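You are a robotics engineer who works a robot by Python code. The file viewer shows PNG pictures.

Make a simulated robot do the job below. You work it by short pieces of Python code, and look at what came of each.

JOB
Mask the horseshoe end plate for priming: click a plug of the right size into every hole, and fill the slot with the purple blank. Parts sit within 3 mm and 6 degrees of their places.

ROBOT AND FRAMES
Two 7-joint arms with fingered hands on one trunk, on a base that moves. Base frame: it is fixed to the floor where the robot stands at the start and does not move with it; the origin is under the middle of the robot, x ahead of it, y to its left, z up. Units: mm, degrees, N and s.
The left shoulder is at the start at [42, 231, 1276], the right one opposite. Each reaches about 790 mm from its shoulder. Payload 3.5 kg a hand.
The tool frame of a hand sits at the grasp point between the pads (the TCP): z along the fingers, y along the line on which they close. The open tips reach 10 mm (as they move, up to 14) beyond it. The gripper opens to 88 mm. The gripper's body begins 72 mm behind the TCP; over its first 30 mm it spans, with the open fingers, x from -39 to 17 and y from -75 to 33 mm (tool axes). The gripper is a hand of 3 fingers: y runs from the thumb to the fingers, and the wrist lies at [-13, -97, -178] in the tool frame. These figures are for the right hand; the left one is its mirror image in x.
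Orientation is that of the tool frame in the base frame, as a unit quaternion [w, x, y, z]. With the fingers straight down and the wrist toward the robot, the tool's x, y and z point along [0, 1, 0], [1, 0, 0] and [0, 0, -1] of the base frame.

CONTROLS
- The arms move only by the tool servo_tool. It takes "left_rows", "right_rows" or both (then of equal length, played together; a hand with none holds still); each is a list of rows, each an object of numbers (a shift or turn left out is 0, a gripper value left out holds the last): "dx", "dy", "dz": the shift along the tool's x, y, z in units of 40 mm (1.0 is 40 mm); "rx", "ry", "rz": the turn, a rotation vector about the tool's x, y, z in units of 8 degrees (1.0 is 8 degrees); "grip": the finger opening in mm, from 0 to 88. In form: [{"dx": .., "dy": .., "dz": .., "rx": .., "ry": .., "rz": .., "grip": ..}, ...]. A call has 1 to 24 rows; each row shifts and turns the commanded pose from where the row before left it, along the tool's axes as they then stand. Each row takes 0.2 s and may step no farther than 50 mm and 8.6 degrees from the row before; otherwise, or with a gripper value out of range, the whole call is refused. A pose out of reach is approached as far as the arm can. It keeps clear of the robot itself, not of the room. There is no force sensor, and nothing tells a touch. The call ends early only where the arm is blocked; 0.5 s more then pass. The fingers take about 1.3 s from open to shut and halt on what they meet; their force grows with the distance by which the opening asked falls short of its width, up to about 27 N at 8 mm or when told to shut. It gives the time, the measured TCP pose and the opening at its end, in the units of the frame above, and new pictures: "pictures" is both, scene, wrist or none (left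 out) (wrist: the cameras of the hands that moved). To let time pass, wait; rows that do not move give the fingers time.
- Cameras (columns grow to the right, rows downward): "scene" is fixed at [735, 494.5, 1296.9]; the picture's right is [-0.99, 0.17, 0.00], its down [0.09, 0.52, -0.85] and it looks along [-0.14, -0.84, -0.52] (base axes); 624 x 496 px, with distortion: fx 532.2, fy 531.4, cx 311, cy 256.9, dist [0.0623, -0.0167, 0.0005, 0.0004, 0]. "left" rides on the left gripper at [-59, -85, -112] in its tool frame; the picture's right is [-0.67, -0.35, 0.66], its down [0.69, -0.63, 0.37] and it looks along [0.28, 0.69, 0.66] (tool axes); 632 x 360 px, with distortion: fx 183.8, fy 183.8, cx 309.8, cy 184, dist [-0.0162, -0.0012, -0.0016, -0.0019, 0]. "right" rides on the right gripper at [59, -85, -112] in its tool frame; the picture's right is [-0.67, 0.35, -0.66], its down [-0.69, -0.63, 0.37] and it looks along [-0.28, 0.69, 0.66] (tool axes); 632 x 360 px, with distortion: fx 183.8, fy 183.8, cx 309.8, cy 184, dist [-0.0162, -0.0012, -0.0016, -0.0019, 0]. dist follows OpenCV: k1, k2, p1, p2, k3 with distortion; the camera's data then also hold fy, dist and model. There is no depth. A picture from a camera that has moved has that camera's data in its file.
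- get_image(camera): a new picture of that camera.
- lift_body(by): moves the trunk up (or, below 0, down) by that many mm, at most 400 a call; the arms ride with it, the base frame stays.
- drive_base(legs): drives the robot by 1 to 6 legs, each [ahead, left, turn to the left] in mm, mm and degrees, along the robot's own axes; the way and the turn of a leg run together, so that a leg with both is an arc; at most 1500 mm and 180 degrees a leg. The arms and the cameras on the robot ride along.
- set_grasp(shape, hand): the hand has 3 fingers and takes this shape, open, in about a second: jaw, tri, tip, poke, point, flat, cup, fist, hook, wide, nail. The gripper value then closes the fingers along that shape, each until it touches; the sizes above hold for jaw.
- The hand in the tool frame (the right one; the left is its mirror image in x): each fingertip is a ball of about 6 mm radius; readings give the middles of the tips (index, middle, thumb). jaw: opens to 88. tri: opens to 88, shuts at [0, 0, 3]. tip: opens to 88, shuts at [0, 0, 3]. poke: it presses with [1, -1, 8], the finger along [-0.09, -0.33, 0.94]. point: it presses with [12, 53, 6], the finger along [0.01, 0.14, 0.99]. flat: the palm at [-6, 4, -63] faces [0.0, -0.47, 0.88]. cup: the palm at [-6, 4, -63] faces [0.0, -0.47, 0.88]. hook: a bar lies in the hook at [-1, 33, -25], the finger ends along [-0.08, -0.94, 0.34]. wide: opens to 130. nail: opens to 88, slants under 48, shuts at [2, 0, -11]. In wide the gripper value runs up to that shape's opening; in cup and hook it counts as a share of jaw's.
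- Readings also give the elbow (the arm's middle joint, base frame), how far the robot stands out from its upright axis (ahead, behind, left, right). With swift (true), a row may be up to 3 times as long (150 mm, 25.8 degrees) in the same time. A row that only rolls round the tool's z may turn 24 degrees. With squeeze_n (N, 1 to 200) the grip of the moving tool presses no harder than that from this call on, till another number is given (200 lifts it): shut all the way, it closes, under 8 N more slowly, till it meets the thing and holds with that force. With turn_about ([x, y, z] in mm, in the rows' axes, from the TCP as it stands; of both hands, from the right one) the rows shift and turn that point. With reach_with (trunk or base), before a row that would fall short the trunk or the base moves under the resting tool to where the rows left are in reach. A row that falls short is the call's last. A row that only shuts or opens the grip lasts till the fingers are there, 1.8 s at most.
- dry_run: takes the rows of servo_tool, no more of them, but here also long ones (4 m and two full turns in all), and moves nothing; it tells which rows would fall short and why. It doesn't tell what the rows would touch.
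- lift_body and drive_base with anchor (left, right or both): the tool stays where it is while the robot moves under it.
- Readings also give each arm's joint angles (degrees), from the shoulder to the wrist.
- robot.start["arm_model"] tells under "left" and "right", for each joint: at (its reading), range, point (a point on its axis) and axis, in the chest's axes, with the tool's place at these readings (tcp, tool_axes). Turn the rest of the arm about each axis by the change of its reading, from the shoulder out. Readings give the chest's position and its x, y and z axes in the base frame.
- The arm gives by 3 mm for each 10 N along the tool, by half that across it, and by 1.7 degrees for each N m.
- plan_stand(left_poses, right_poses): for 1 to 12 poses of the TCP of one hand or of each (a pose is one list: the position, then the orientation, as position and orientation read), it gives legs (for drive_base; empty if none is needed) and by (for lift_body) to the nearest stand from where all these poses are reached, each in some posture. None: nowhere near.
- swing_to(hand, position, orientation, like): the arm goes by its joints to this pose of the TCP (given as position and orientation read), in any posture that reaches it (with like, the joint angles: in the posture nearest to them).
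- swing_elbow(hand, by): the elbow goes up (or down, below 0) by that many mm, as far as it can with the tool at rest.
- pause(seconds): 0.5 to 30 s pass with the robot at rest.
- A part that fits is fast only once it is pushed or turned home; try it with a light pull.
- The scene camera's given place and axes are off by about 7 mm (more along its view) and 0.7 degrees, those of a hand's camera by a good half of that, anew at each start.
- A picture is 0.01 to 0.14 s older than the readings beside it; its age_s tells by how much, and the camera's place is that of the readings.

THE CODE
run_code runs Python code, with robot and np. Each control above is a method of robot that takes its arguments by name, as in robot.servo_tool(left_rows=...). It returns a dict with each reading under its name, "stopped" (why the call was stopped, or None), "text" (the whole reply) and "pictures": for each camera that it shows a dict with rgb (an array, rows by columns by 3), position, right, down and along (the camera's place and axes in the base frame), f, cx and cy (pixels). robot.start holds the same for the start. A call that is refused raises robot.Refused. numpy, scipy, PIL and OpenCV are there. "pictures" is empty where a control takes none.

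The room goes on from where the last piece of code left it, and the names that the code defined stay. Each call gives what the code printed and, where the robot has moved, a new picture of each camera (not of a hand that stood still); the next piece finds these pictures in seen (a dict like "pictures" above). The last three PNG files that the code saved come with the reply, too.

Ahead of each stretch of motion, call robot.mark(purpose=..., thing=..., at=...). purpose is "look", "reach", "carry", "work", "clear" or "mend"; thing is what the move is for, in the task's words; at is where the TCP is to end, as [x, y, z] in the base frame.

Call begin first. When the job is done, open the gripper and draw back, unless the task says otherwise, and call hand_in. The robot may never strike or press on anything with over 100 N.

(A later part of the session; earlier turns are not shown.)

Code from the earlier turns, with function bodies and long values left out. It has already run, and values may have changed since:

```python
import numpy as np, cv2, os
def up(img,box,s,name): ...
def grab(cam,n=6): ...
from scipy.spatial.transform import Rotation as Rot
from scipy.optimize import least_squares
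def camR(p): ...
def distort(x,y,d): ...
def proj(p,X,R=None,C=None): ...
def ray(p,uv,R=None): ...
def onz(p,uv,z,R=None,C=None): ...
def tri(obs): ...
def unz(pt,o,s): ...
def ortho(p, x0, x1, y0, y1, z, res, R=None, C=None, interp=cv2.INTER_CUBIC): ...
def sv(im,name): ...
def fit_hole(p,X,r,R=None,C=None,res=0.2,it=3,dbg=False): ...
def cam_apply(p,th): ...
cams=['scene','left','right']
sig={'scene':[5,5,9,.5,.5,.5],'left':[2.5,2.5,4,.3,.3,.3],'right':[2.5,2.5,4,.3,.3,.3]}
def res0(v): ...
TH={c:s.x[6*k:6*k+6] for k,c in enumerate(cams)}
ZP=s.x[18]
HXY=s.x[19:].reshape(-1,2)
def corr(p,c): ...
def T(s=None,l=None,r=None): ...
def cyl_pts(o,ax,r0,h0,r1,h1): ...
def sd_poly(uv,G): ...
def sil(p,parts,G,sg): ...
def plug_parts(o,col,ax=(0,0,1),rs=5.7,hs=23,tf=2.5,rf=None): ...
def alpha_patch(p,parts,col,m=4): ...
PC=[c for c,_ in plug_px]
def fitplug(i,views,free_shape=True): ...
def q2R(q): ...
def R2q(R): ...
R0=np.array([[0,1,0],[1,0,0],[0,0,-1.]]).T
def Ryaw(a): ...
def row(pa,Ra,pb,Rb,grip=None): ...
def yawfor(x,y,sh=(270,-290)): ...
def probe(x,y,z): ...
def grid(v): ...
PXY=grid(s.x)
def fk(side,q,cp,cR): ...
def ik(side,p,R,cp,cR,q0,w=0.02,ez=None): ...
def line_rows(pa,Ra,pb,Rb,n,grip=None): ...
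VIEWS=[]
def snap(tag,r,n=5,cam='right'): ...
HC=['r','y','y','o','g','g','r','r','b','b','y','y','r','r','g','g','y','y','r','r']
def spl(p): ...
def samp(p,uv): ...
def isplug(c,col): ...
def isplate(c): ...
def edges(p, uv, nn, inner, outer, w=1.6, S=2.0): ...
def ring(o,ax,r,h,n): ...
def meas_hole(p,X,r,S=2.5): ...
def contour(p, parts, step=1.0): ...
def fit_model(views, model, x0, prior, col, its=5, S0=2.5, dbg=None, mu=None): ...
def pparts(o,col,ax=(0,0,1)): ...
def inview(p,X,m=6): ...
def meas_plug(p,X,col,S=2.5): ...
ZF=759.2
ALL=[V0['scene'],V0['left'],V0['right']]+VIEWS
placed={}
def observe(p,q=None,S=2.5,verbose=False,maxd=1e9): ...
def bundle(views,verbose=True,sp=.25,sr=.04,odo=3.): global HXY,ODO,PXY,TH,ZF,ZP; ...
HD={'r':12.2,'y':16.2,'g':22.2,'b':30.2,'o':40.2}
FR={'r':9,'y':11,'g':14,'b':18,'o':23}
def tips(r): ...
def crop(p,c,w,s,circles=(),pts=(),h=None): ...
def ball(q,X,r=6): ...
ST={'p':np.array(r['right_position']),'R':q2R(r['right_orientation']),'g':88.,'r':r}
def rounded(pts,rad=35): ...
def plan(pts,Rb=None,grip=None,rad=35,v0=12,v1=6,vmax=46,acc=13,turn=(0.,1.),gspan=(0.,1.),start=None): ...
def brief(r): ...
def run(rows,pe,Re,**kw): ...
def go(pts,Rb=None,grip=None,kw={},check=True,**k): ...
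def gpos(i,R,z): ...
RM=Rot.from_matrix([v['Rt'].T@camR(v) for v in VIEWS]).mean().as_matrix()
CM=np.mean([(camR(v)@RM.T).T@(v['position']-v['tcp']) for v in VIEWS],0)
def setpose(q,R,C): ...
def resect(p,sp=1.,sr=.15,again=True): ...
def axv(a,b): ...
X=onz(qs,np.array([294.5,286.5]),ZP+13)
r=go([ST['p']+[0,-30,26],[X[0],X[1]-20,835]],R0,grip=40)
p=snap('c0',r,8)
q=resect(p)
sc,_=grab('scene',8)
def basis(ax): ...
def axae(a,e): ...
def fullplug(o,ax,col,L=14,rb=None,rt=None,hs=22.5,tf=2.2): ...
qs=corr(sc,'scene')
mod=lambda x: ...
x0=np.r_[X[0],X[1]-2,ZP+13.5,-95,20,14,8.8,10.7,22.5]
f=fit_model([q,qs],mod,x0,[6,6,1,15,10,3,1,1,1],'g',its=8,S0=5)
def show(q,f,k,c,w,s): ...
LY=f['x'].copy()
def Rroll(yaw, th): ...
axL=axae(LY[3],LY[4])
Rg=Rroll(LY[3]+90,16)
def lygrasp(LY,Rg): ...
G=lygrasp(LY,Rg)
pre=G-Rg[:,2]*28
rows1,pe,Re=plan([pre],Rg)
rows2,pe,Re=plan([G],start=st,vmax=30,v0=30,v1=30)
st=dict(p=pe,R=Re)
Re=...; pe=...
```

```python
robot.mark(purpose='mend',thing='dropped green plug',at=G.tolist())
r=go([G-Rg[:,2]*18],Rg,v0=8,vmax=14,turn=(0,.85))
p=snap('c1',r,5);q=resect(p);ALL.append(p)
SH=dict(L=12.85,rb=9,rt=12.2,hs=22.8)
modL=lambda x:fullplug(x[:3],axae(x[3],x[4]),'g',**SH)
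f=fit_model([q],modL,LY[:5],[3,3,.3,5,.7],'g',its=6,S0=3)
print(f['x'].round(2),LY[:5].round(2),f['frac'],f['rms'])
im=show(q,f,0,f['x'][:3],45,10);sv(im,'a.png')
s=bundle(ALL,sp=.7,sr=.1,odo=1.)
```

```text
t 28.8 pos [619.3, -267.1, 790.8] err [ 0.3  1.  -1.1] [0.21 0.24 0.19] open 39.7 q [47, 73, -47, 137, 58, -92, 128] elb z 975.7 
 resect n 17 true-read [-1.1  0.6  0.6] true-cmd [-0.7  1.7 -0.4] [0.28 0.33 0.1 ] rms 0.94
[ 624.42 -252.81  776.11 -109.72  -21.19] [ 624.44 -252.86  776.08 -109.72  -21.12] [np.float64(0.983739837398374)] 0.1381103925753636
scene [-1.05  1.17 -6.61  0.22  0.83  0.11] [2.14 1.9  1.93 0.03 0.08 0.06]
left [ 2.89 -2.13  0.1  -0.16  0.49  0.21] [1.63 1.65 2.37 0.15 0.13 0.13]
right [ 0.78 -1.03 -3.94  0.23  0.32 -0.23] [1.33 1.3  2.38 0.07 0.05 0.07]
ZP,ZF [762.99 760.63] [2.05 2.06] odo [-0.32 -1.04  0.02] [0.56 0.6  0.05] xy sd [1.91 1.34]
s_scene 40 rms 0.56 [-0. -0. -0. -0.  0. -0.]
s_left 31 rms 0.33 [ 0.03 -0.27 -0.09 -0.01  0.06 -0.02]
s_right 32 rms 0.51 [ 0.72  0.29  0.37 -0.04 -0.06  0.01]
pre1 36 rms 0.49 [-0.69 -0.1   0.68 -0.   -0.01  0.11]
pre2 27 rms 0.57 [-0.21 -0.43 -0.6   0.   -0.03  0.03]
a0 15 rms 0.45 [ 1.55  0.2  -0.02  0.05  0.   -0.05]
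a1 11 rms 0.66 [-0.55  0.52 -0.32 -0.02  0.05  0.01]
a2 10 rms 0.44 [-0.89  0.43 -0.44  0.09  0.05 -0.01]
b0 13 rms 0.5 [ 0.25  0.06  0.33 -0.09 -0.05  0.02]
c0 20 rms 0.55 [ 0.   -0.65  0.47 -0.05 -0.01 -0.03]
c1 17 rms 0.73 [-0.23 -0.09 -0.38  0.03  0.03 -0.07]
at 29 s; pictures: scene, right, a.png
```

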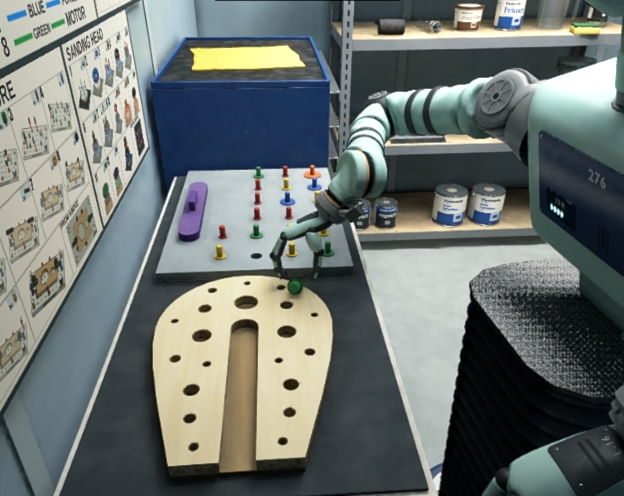

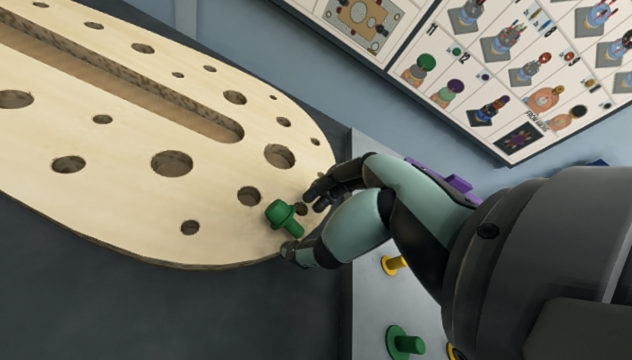

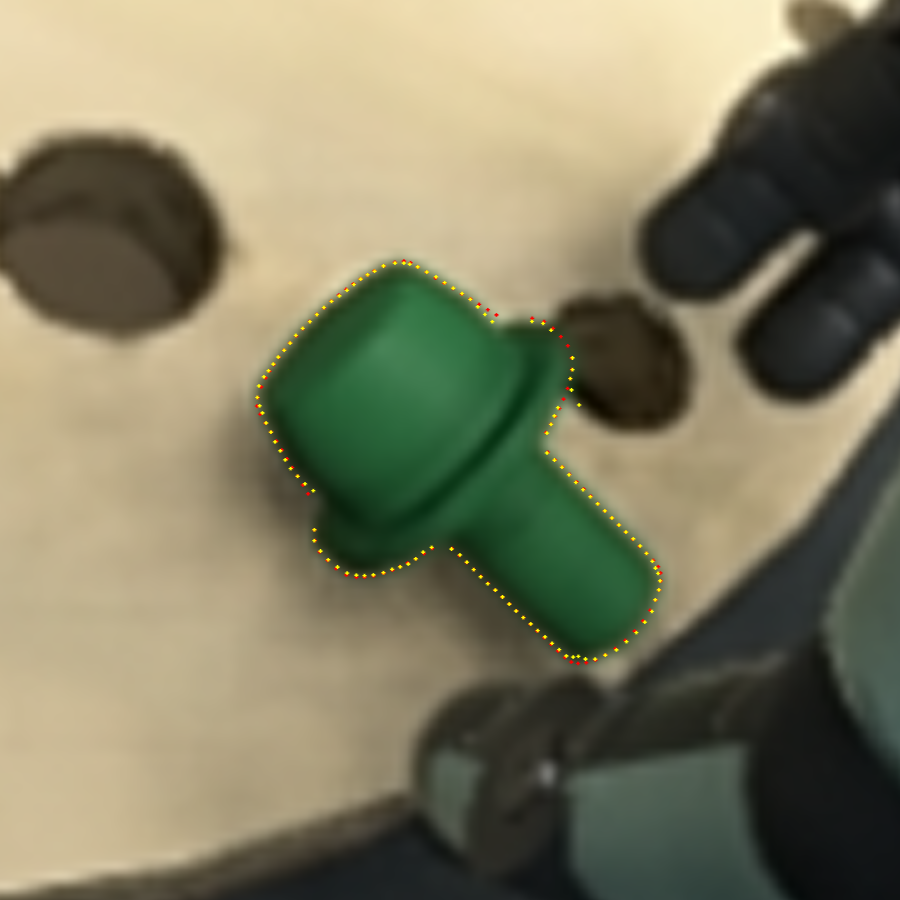

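```python
def tipobs(p,ks=(0,1)):
    q=corr(p,'right');spl(p);q['spl']=p['spl'];Rt=camR(p)@RM.T;tcp=p['position']-Rt@CM;out=[]
    for k in ks:
        X=tcp+Rt@np.array(p['r']['right_fingertips'][k]);c0=proj(q,X);c=c0.copy();rad=np.linalg.norm(ball(q,X,5.3)-c,axis=1).mean()
        a=np.radians(np.linspace(60,215,30));nn=np.c_[np.cos(a),np.sin(a)]
        for it in range(3):
            off,ok=edges(q,c+rad*nn,nn,lambda c:c.max(-1)<70,lambda c:c.min(-1)>70)
            if ok.sum()<20:break
            d=np.linalg.lstsq(np.c_[nn,np.ones(30)][ok],off[ok],rcond=None)[0];c=c+d[:2];rad+=d[2]
        else:
            out.append((k,X,c));print(p['tag'],k,(c-c0).round(2),'r mm',round(rad/np.linalg.norm(ball(q,X,1)-c0,axis=1).mean(),2),ok.sum())
    return out
for v in VIEWS:
    if v['tag'] in('pre1','a1','a2','c0','c1'):tipobs(v)
q=resect(p)
sv(crop(p,proj(q,q['tcp']),45,10,[(ball(q,X,5.3),(255,0,0)) for X in q['tcp']+np.array(r['right_fingertips'])@q['Rt'].T]),'a.png')
```

```text
pre1 0 [ 0.88 -0.56] r mm 5.52 30
pre1 1 [0.4 0.9] r mm 5.62 30
a1 0 [ 0.86 -0.19] r mm 5.6 30
a1 1 [0.59 0.47] r mm 5.4 29
c0 0 [-2.49  4.26] r mm 3.77 30
c0 1 [0.5  0.66] r mm 5.19 21
c1 0 [0.51 0.32] r mm 5.61 30
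c1 1 [0.97 0.61] r mm 5.61 30
 resect n 17 true-read [-0.2  0.8  0.8] true-cmd [ 0.1  1.8 -0.3] [0.3  0.31 0.15] rms 0.69
at 29 s; pictures: a.png
```

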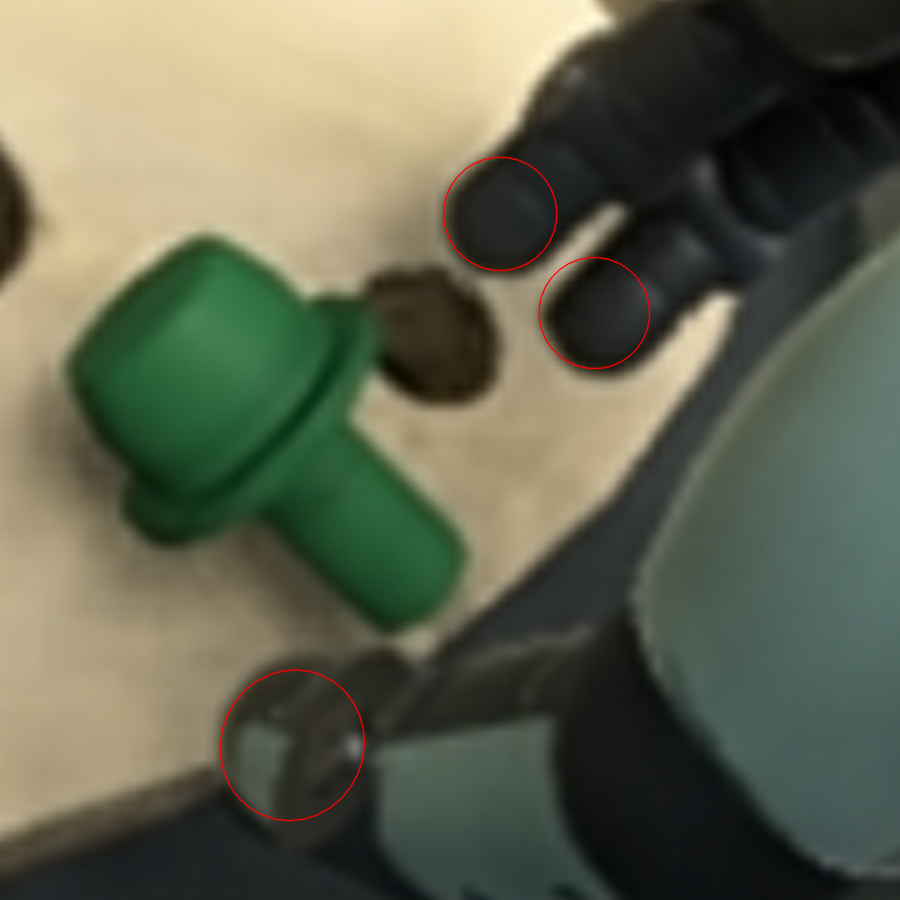

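```python
import inspect
MU=np.zeros(18);MU[12:15]=[.1,-1.35,-4];sig['right']=[.3,.3,1.,.3,.3,.3]
def bundle(views,verbose=True,sp=.7,sr=.1,odo=1.):
    global TH,HXY,PXY,ZP,ZF,ODO
    nv=len(views);pre=[v['tag'].startswith(('s_','pre')) and v['cam']!='scene' for v in views]
    dat=[]
    for v in views:
        ks=list(v['ob']);idx=np.array([k[1]+(20 if k[0]=='p' else 0) for k in ks],int)
        sg=np.array([(.1 if k[0]=='h' else (.35 if PC[k[1]]=='y' else .2))*(2 if v['cam']=='left' else 1) for k in ks])
        dat.append((idx,np.array([v['ob'][k]['uv'] for k in ks]).reshape(-1,2),sg))
    Rs=[camR(v) for v in views]
    def pose(v,i,x):
        th=x[6*cams.index(v['cam']):][:6];R=Rs[i]@Rot.from_rotvec(np.radians(th[3:])).as_matrix();C=v['position']+Rs[i]@th[:3]
        if v['cam']!='scene':
            e=x[103+6*i:109+6*i];R=Rot.from_rotvec(np.radians(e[3:])).as_matrix()@R;C=C+e[:3]
        if pre[i]:
            Rz=Rot.from_euler('z',x[102],degrees=True).as_matrix();R=Rz@R;C=Rz@C+[x[100],x[101],0]
        return R,C
    def f(x):
        X=np.c_[x[20:100].reshape(-1,2),np.r_[np.full(20,x[18]),np.full(20,x[19])]];out=[]
        for i,(v,(idx,uv,sg)) in enumerate(zip(views,dat)):
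            R,C=pose(v,i,x);e=((proj(v,X[idx],R,C)-uv)/sg[:,None]).ravel();out.append(np.sign(e)*np.sqrt(8*(np.sqrt(1+e*e/4)-1)))
        out+=[(x[:18]-MU)/np.r_[sig['scene'],sig['left'],sig['right']],x[100:103]/[odo,odo,odo*.07],x[103:]/np.tile([sp]*3+[sr]*3,nv)]
        return np.concatenate(out)
    x0=np.r_[TH['scene'],TH['left'],TH['right'],ZP,ZF,HXY.ravel(),PXY.ravel(),np.zeros(3+6*nv)]
    s=least_squares(f,x0,x_scale='jac',max_nfev=12);x=s.x;sd=np.sqrt(np.diag(np.linalg.inv(s.jac.T@s.jac)))
    TH={c:x[6*k:6*k+6] for k,c in enumerate(cams)};ZP,ZF=x[18:20];HXY=x[20:60].reshape(-1,2).copy();PXY=x[60:100].reshape(-1,2).copy();ODO=x[100:103]
    for k,c in enumerate(cams):print(c,TH[c].round(2),sd[6*k:6*k+6].round(2))
    print('ZP,ZF',x[18:20].round(2),sd[18:20].round(2),'odo',ODO.round(2))
    return s
s=bundle(ALL)
q=resect(p);f=fit_model([q],modL,LY[:5],[3,3,.3,5,.7],'g',its=6,S0=3);LY=f['x'];print(LY.round(2))
G=lygrasp(LY,Rg)+[0,0,.3]
r=go([G-0.4*(q['tcp']-ST['p'])],v0=8,v1=4,vmax=8)
p=snap('c2',r,5);q=resect(p)
f=fit_model([q],modL,LY[:5],[3,3,.3,5,.7],'g',its=6,S0=3);print(f['x'].round(2),f['frac'])
print('tcp err in tool',(q['Rt'].T@(q['tcp']-lygrasp(f['x'],Rg))).round(1),r['right_fingertips'])
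sv(crop(p,proj(q,q['tcp']),45,10,[(ball(q,X,5.6),(255,0,0)) for X in q['tcp']+np.array(r['right_fingertips'])@q['Rt'].T]),'a.png')
```

```text
scene [-0.86  1.61 -7.03  0.22  0.83  0.11] [1.48 0.84 1.55 0.03 0.08 0.06]
left [ 2.6  -1.67  0.27 -0.16  0.49  0.22] [1.21 1.39 1.28 0.15 0.13 0.13]
right [ 0.14 -1.35 -4.16  0.23  0.32 -0.23] [0.29 0.29 0.94 0.07 0.05 0.07]
ZP,ZF [762.88 760.53] [0.8  0.81] odo [-0.28 -1.01  0.02]
 resect n 17 true-read [-0.5  0.7  0.6] true-cmd [-0.1  1.8 -0.5] [0.3  0.31 0.15] rms 0.69
[ 624.87 -253.23  776.12 -109.7   -21.19]
t 29.6 pos [622.2, -262.9, 776.2] err [1.1 1.7 1.1] [0.12 0.18 0.18] open 39.7 q [46, 70, -48, 135, 55, -91, 128] elb z 964.8 
 resect n 15 true-read [-0.3 -1.  -0.7] true-cmd [0.8 0.6 0.4] [0.17 0.3  0.21] rms 0.87
[ 624.96 -253.31  776.2  -109.58  -21.2 ] [np.float64(0.8931297709923665)]
tcp err in tool [ 0.5  0.7 -0.8] [[4.8, 26.0, 2.9], [-9.3, 24.9, 2.5], [-0.4, -27.5, 2.6]]
at 30 s; pictures: scene, right, a.png
```

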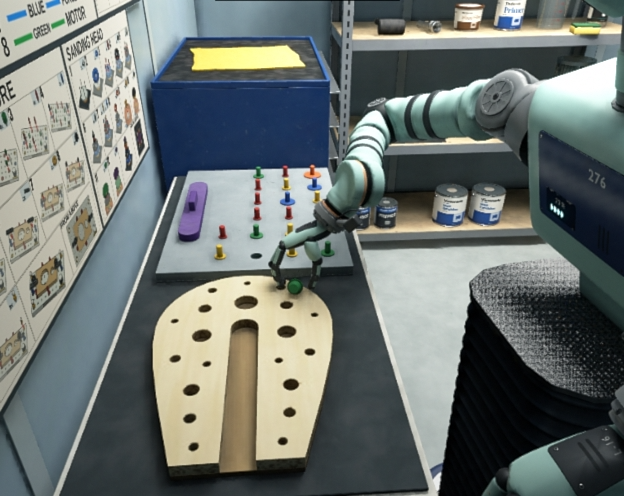

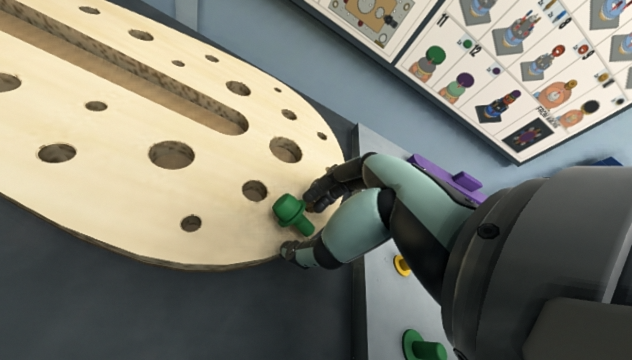

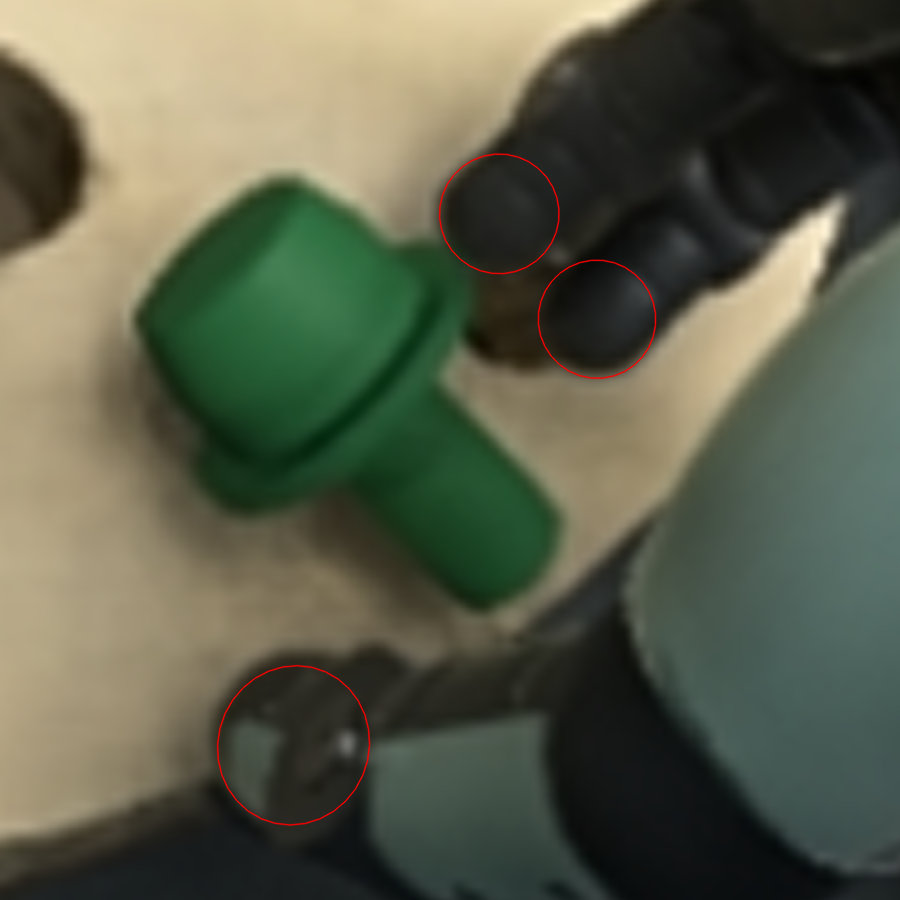

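```python
r=run([dict(grip=0.)],ST['p'],ST['R'],squeeze_n=5)
print(r['right_fingertips'])
p=snap('c3',r,5);q=resect(p)
f=fit_model([q],modL,LY[:5],[3,3,.6,8,3],'g',its=7,S0=4);print(f['x'].round(2),f['frac'],f['rms'])
sv(show(q,f,0,q['tcp'],45,10),'a.png')
```

```text
t 31.5 pos [622.1, -262.8, 776.0] err [1.  1.8 0.9] [0.12 0.18 0.18] open 9.7 q [46, 70, -48, 135, 55, -91, 128] elb z 964.8 
[[4.9, 10.0, 3.4], [-9.2, 11.1, 3.5], [0.6, -10.7, 2.3]]
 resect n 16 true-read [-0.3 -1.  -0.6] true-cmd [0.7 0.7 0.3] [0.21 0.3  0.22] rms 0.82
[ 623.91 -252.8   776.08 -104.4   -20.94] [np.float64(0.7165354330708661)] 0.13619983122199303
at 31 s; pictures: scene, right, a.png
```

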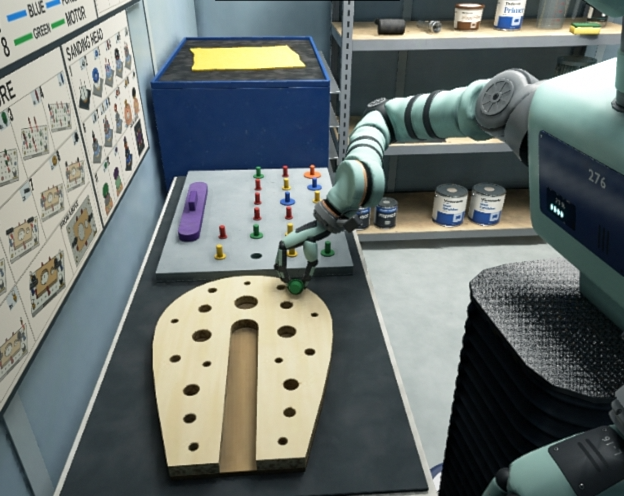

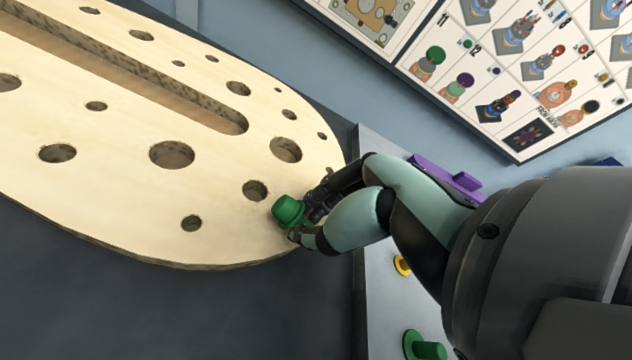

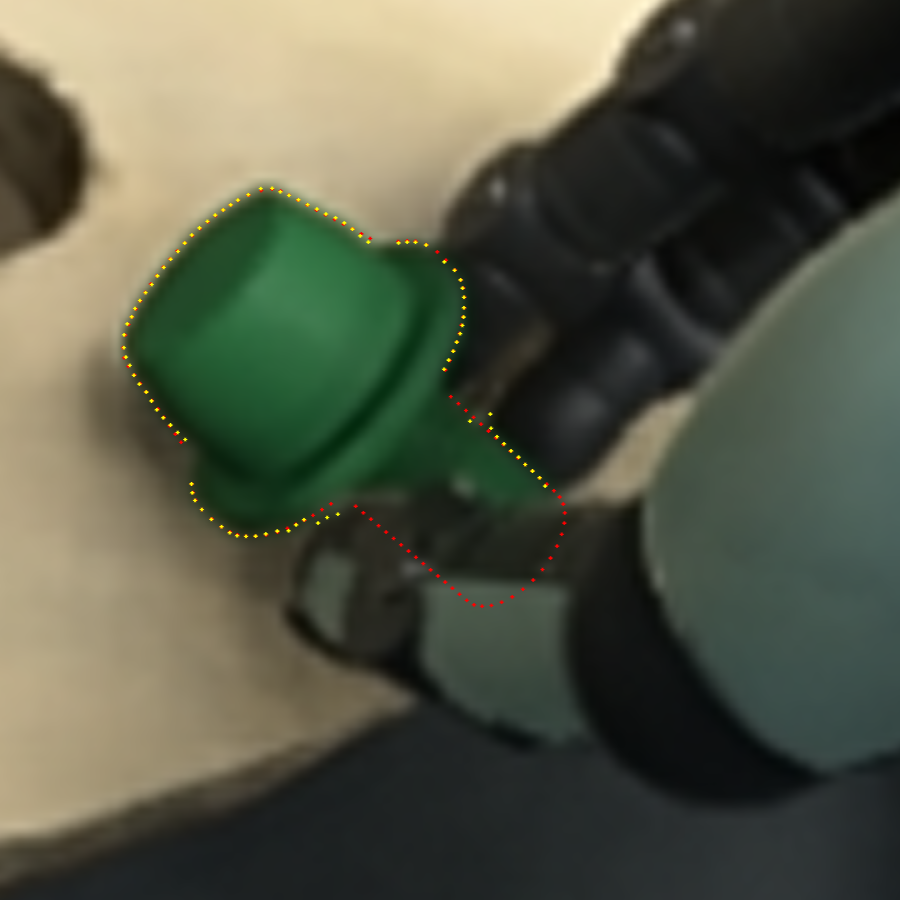

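```python
def intool(q,x): return q['Rt'].T@(x[:3]-q['tcp']),q['Rt'].T@axae(x[3],x[4])
o0,a0=intool(q,f['x']);print(o0.round(2),a0.round(3))
r=go([ST['p']+[0,0,12]],v0=4,v1=4,vmax=6)
print(r['right_fingertips'])
p=snap('c4',r,5);q=resect(p)
def fit_held(q,o0,a0,col,sp=(2,2,2),sa=8,extra=(),S0=3.5):
    u,v,w=basis(a0)
    def ax(x): a=w+u*np.tan(np.radians(x[3]))+v*np.tan(np.radians(x[4]));return a/np.linalg.norm(a)
    mod=lambda x:fullplug(q['tcp']+q['Rt']@x[:3],q['Rt']@ax(x),col,L=12.85,rb=FR[col]-5,rt=FR[col]-1.8,hs=22.8)
    f=fit_model([q]+list(extra),mod,np.r_[o0,0,0],list(sp)+[sa,sa],col,its=7,S0=S0)
    if f is not None:f['o']=f['x'][:3];f['a']=ax(f['x'])
    return f
sc,_=grab('scene',4);spl(sc);qs=corr(sc,'scene')
f=fit_held(q,o0,a0,'g');print(f['o'].round(2),f['a'].round(3),f['frac'],f['rms'],np.sqrt(np.diag(f['cov'])).round(2))
sv(show(q,f,0,q['tcp'],45,10),'a.png')
```

```text
[10.82 -1.74  2.43] [-0.993  0.085  0.085]
t 32.4 pos [623.3, -264.1, 787.0] err [ 2.2  0.5 -0.1] [0.12 0.18 0.18] open 7.0 q [47, 71, -47, 136, 58, -92, 128] elb z 969.6 
[[5.1, 9.7, 3.7], [-9.2, 11.1, 3.5], [-0.4, -11.2, 3.3]]
 resect n 16 true-read [-2.1  0.4 -0. ] true-cmd [ 0.1  0.8 -0.1] [0.22 0.26 0.22] rms 0.8
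[10.56 -0.49  3.07] [-0.994  0.058  0.093] [np.float64(0.6929133858267716)] 0.14256618418430414 [0.35 0.65 0.92 0.58 0.54]
at 32 s; pictures: scene, right, a.png
```

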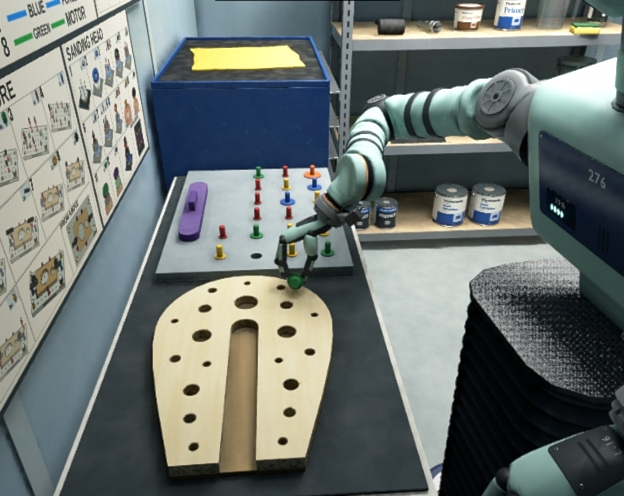

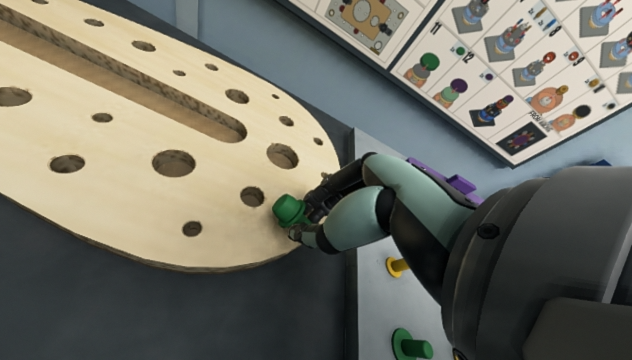

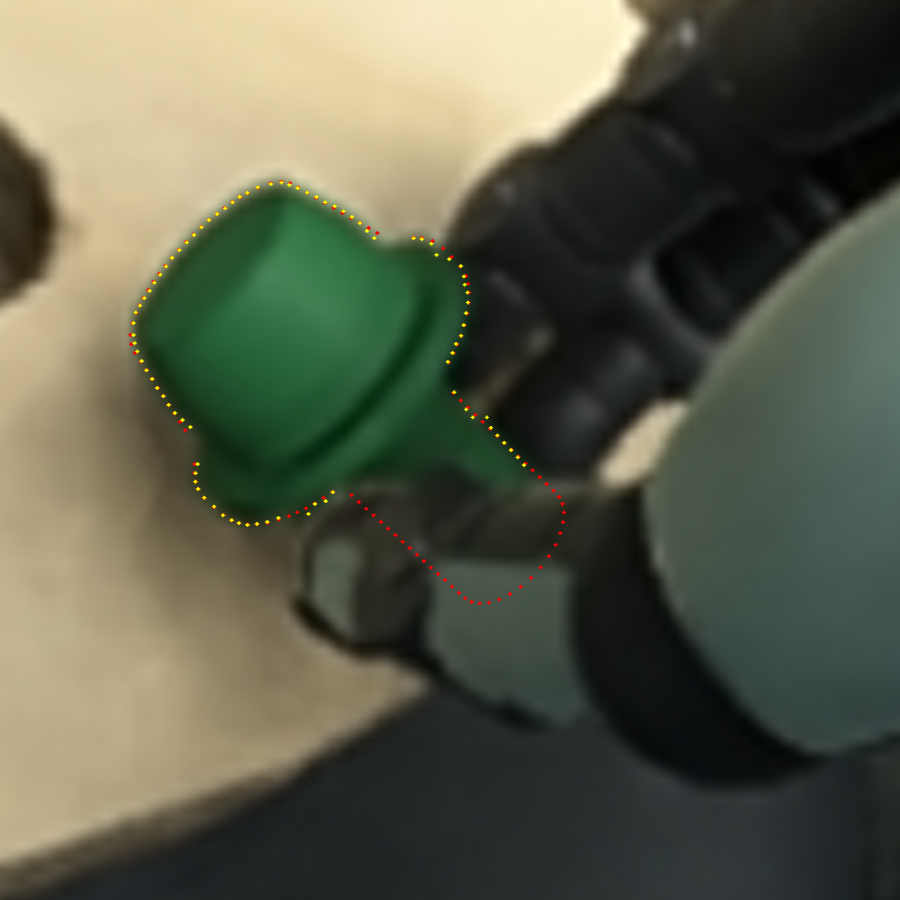

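```python
o1=(f['o']+o0*.5+np.array([0,.6,0]))/1.5;a1=f['a'];o1=f['o'].copy()
Rp=Rroll(15,-59);h=5
def tiltplace(Rp,o,a,h):
    ax=Rp@a;hd=np.r_[ax[:2],0]/np.linalg.norm(ax[:2]);rd=hd*ax[2]-np.array([0,0,1.])*np.linalg.norm(ax[:2])
    rim=np.r_[HXY[h],ZP]+hd*11.1;U=rim+4.5*ax-11.2*rd;O=U+2.2*ax
    return O-Rp@o,np.degrees(np.arccos(ax[2]))
Tp,phi=tiltplace(Rp,o1,a1,h);print(Tp,phi,'camera',Tp+Rp@CM)
robot.mark(purpose='mend',thing='dropped green plug',at=Tp.tolist())
hv=Tp+[0,0,9]
pa,Ra=ST['p'],ST['R'];rv=Rot.from_matrix(Ra.T@Rp).as_rotvec();rows=[];p0,R_=pa,Ra;n=14
for i in range(1,n+1):
    u=i/n;u=.5*u+.5*(3*u*u-2*u**3);p1=pa+(hv-pa)*u+[0,0,7*np.sin(np.pi*u)];R1=Ra@Rot.from_rotvec(rv*u).as_matrix();rows.append(row(p0,R_,p1,R1));p0,R_=p1,R1
    low=min((np.concatenate(fullplug(p1+R1@o1,R1@a1,'g',**SH)))[:,2])-ZP;print(round(low,1),end=' ')
t=robot.dry_run(right_rows=rows)['text'];print(t)
if 'every row' in t:
    r=run(rows,hv,Rp);print(r['right_fingertips'])
    p=snap('c5',r,5);q=resect(p)
    f=fit_held(q,o1,a1,'g');print(f['o'].round(2),f['a'].round(3),f['frac'],f['rms'])
    im=show(q,f,0,q['tcp'],55,8);sv(im,'a.png')
    sv(crop(p,proj(q,q['tcp']),70,7,[(proj(q,ring(np.r_[HXY[i],ZP],(0,0,1),HD[HC[i]]/2,0,32)),(255,0,0)) for i in (5,2,3,9,0,7)]),'b.png')
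```

```text
[ 648.14403349 -228.7648698   785.56400591] 36.48479762028588 camera [ 533.99610023 -128.49242866  792.56682874]
11.6 12.1 12.7 13.4 13.9 14.2 14.2 13.4 11.4 9.3 7.4 5.8 4.5 3.6 every row is in reach
right fingertips at the last pose, as now bent (base frame): [[659.0, -226.0, 788.0], [662.0, -232.0, 801.0], [639.0, -233.0, 793.0]]
t 36.2 pos [648.5, -227.5, 794.2] err [ 0.4  1.3 -0.4] [0.12 0.1  0.17] open 7.0 q [94, 39, -102, 118, 95, -157, 135] elb z 1029.8 
[[5.1, 9.7, 3.7], [-9.2, 11.1, 3.5], [-0.4, -11.2, 3.3]]
 resect n 7 true-read [-0.2 -0.  -0.1] true-cmd [ 0.1  1.2 -0.4] [-0.18 -0.05  0.34] rms 0.78
[10.42 -0.03  3.45] [-0.995  0.038  0.093] [np.float64(0.7007874015748031)] 0.16622889325612608
at 36 s; pictures: scene, right, a.png, b.png
```

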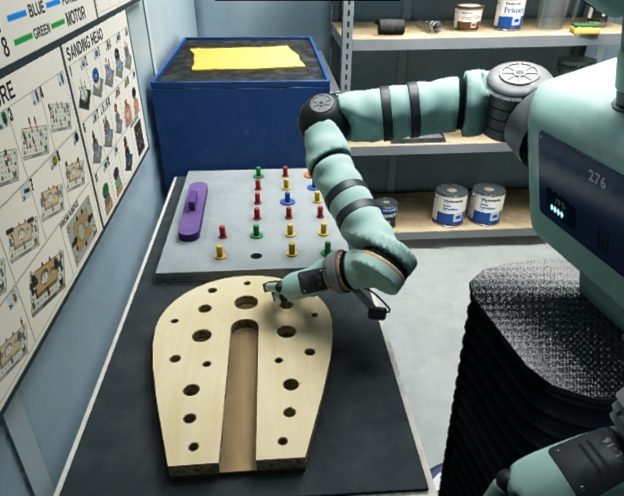

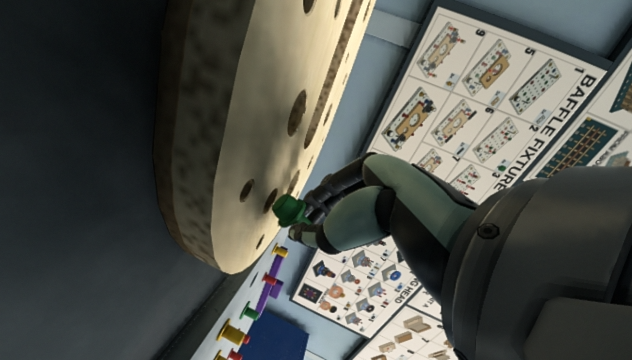

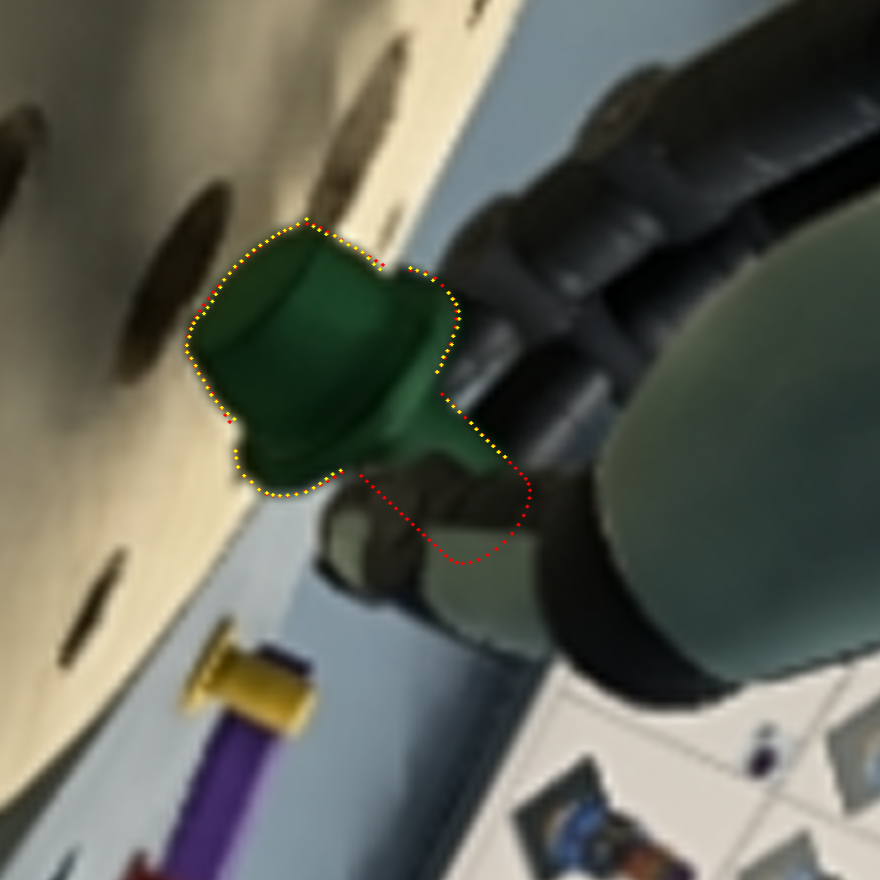

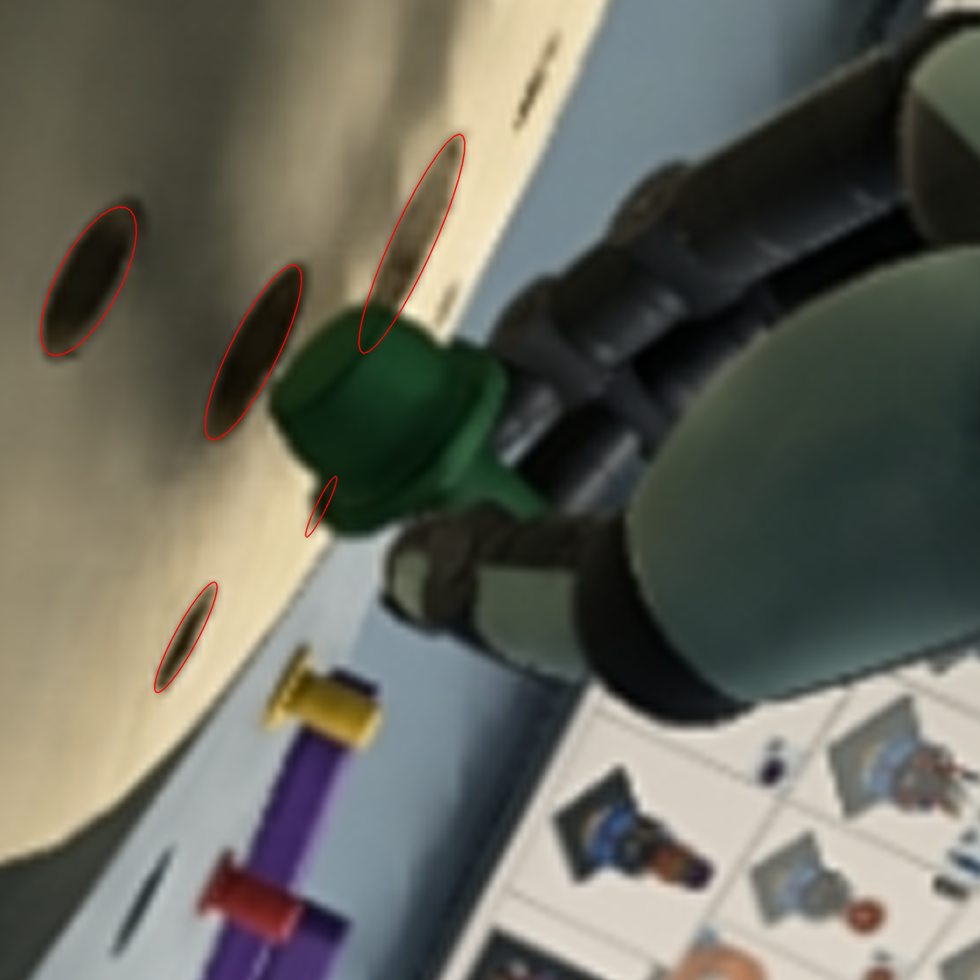

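```python
ALL.append(p)
o2=(f['o']+o1)/2;a2=f['a']
Tp,phi=tiltplace(q['Rt'],o2,a2,5);d=Tp-q['tcp'];print(d,phi)
r=go([ST['p']+d],v0=4,v1=3,vmax=4)
print(r['right_fingertips'])
p=snap('c6',r,5);q=resect(p)
f=fit_held(q,o2,a2,'g');print(f['o'].round(2),f['a'].round(3),f['frac'],f['rms'],(q['tcp']-Tp).round(1))
sv(crop(p,proj(q,q['tcp']),55,8,[(proj(q,ring(np.r_[HXY[i],ZP],(0,0,1),HD[HC[i]]/2,0,32)),(255,0,0)) for i in (5,)]),'b.png')
```

```text
[-0.55568109 -1.04692865 -8.5464597 ] 36.186492456844434
t 37.1 pos [648.4, -228.3, 786.9] err [0.8 1.5 0.9] [-0.12 -0.04  0.13] open 7.0 q [97, 38, -106, 117, 92, -150, 134] elb z 1040.1 
[[5.1, 9.7, 3.7], [-9.2, 11.1, 3.5], [-0.4, -11.2, 3.3]]
 resect n 6 true-read [-0.9 -0.6 -0.5] true-cmd [-0.   0.9  0.4] [-0.19 -0.11  0.32] rms 0.6
[9.94 0.2  3.78] [-0.998  0.01   0.065] [np.float64(0.5615384615384615)] 0.21867459455139449 [-0.1 -0.3  0.8]
at 37 s; pictures: scene, right, b.png
```

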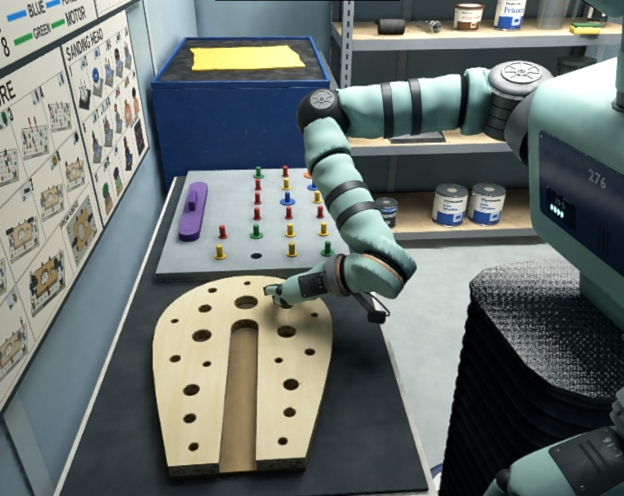

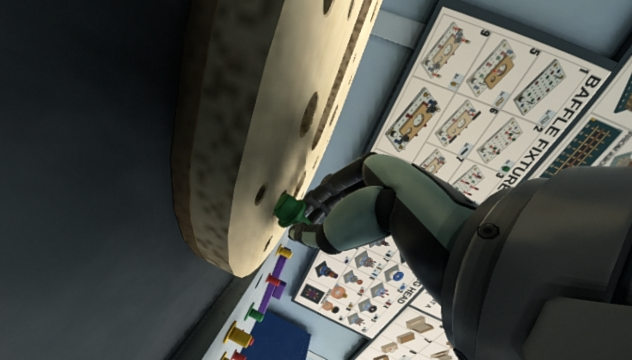

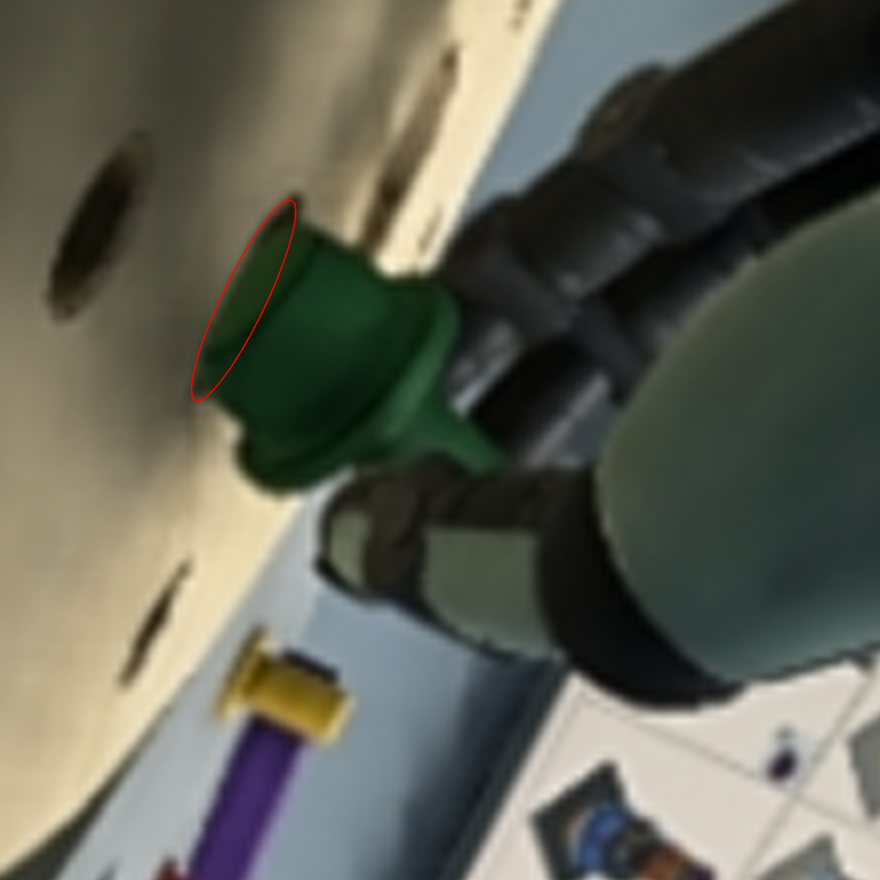

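```python
r=run([dict(grip=34.,dx=1e-4)],ST['p'],ST['R'])
print(r['right_fingertips'])
p=snap('c7',r,5);q=resect(p)
sv(crop(p,proj(q,q['tcp']),55,8,[(proj(q,ring(np.r_[HXY[i],ZP],(0,0,1),HD[HC[i]]/2,0,32)),(255,0,0)) for i in (5,)]),'b.png')
```

```text
t 38.7 pos [648.4, -228.1, 787.1] err [0.8 1.7 1.1] [-0.07  0.12  0.24] open 30.3 q [97, 38, -106, 117, 92, -150, 134] elb z 1040.1 
[[4.6, 23.3, 4.3], [-9.0, 22.3, 3.7], [0.4, -22.9, 3.3]]
 resect n 6 true-read [-0.9 -0.9 -0.5] true-cmd [-0.1  0.8  0.6] [-0.16 -0.05  0.39] rms 1.08
at 39 s; pictures: scene, right, b.png
```

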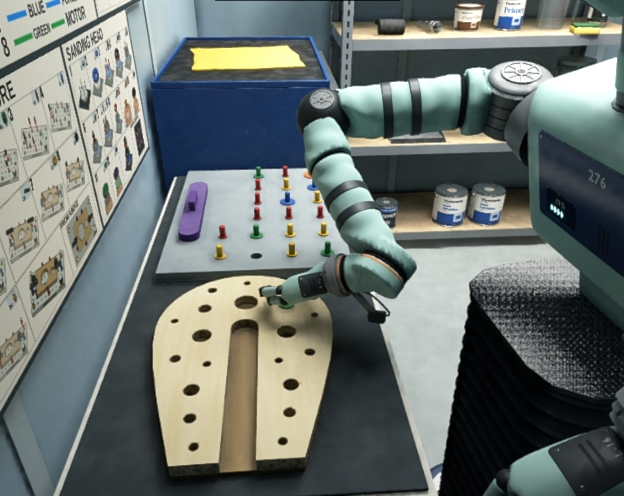

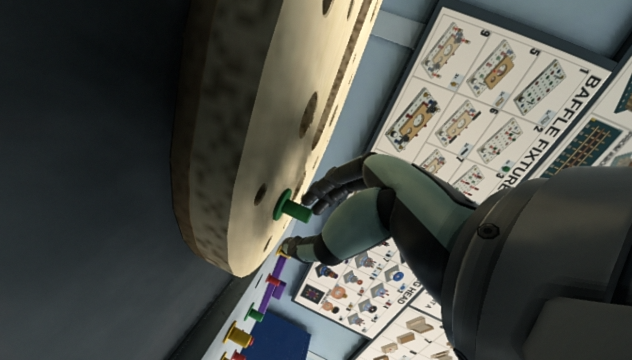

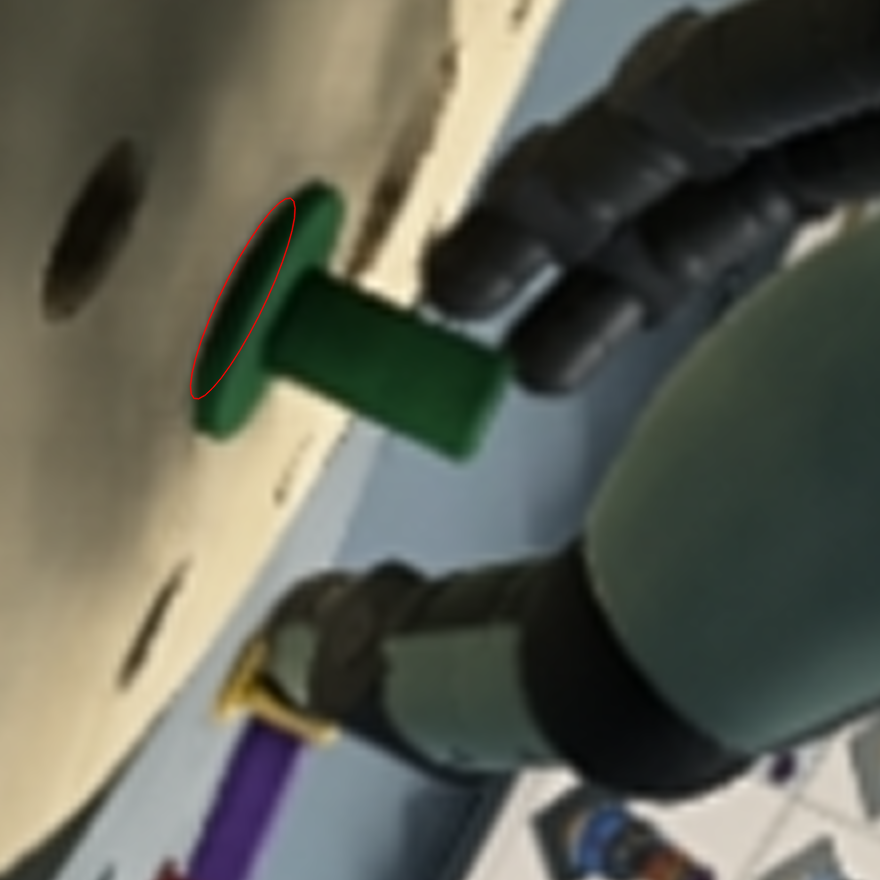

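```python
HSs=22.8;TF=2.2
def fit_seated(views,h,z0=None,S0=3,sxy=.3,tilt=4):
    col=HC[h];z0=ZP+3 if z0 is None else z0
    f=fit_model(views,lambda x:pparts(x[:3],col,axv(x[3],x[4])),np.r_[HXY[h],z0,0,0],[sxy,sxy,4,tilt,tilt],col,its=6,S0=S0)
    if f is not None:
        f['h']=f['x'][2]-ZP;print(' seated',h,'dxy',(f['x'][:2]-HXY[h]).round(2),'flange top over plate',round(f['h'],2),'+-',np.sqrt(f['cov'][2,2]).round(2),'tilt',f['x'][3:].round(1),np.round(f['frac'],2),round(f['rms'],2))
    return f
f=fit_seated([q],5,sxy=1)
f2=fit_model([q],lambda x:plug_parts(x[:3],'g',axv(x[3],x[4]),6,x[5],x[6],14),np.r_[f['x'],22.8,2.2],[1,1,3,4,4,2,1],'g');print(f2['x'].round(2),np.sqrt(np.diag(f2['cov'])).round(2),ZP)
sv(show(q,f2,0,f['x'][:3]+[0,0,8],30,15),'a.png')
```

```text
seated 5 dxy [-0.77  0.67] flange top over plate 4.26 +- 0.12 tilt [-3.7  3. ] [0.98] 0.17
[ 644.44 -220.15  767.     -3.44    2.73   23.34    2.27] [0.66 0.54 0.2  0.75 0.63 0.18 0.34] 762.8844554618597
at 39 s; pictures: a.png
```

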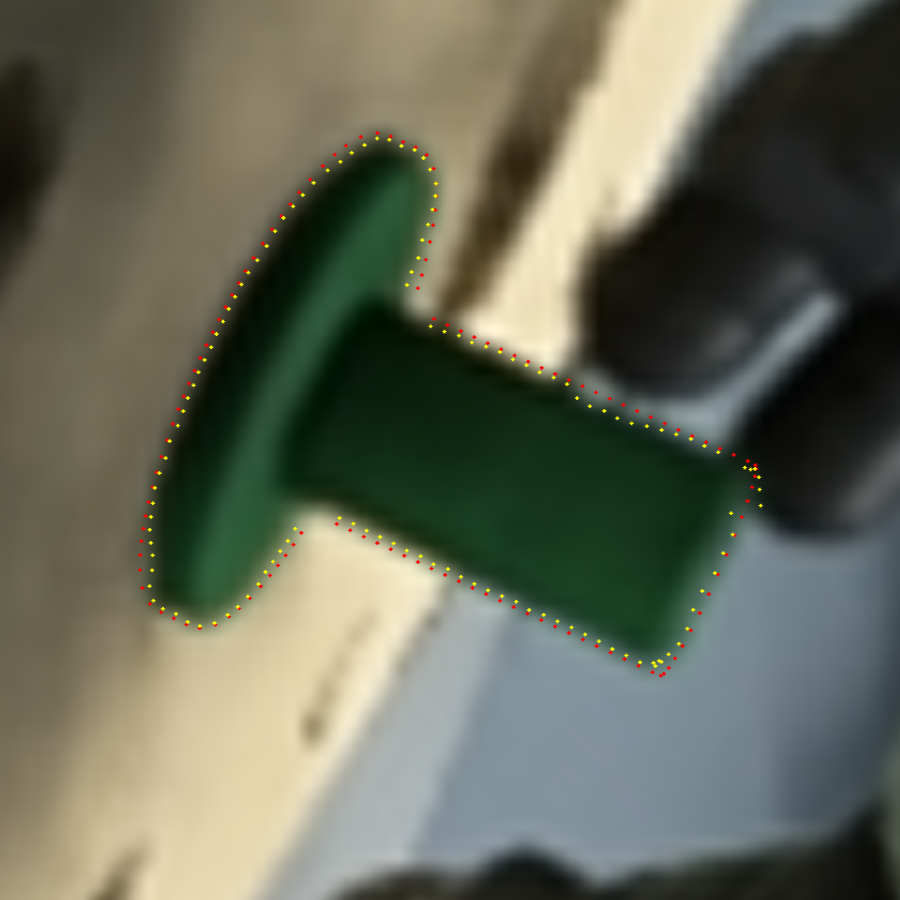

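```python
GO=np.array([-1.6,.6,0])
top=f['x'][:3].copy();G=np.r_[HXY[5],top[2]+11.3]-R0@GO
robot.mark(purpose='mend',thing='green plug',at=G.tolist())
pa,Ra=ST['p'],ST['R'];rv=Rot.from_matrix(Ra.T@R0).as_rotvec();rows=[];p0,R_=pa,Ra;n=11
for i in range(1,n+1):
    u=i/n;w=.5*u+.5*(3*u*u-2*u**3);ur=min(1,i/10);ur=.5*ur+.5*(3*ur*ur-2*ur**3)
    p1=pa+(G-pa)*w+[0,0,6*np.sin(np.pi*w**1.3)];R1=Ra@Rot.from_rotvec(rv*ur).as_matrix();rows.append(row(p0,R_,p1,R1));p0,R_=p1,R1
t=robot.dry_run(right_rows=rows)['text'];print(t)
if 'every row' in t:
    r=run(rows,G,R0);print(r['right_fingertips'])
    placed[5]=2
    p=snap('c8',r,5);q=resect(p);ALL.append(p)
    f=fit_seated([q],5);print('stem in tool',(q['Rt'].T@(f['x'][:3]-q['tcp'])).round(1))
    sv(show(q,f,0,q['tcp'],45,10),'a.png')
```

```text
every row is in reach
right fingertips at the last pose, as now bent (base frame): [[668.0, -213.0, 775.0], [668.0, -227.0, 776.0], [622.0, -218.0, 776.0]]
t 41.4 pos [645.1, -217.4, 777.8] err [ 0.9  1.5 -0.6] [0. 0. 0.] open 30.3 q [80, 66, -81, 128, 62, -88, 118] elb z 1035.4 
[[4.6, 23.3, 4.3], [-9.0, 22.3, 3.7], [0.4, -22.9, 3.3]]
 resect n 12 true-read [-0.6 -0.9  0.3] true-cmd [ 0.3  0.6 -0.3] [-0.13  0.04 -0.1 ] rms 0.67
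 seated 5 dxy [0.18 0.08] flange top over plate 4.08 +- 0.35 tilt [-0.4  0.4] [0.76] 0.13
stem in tool [-2.   0.5 11.1]
at 41 s; pictures: scene, right, a.png
```

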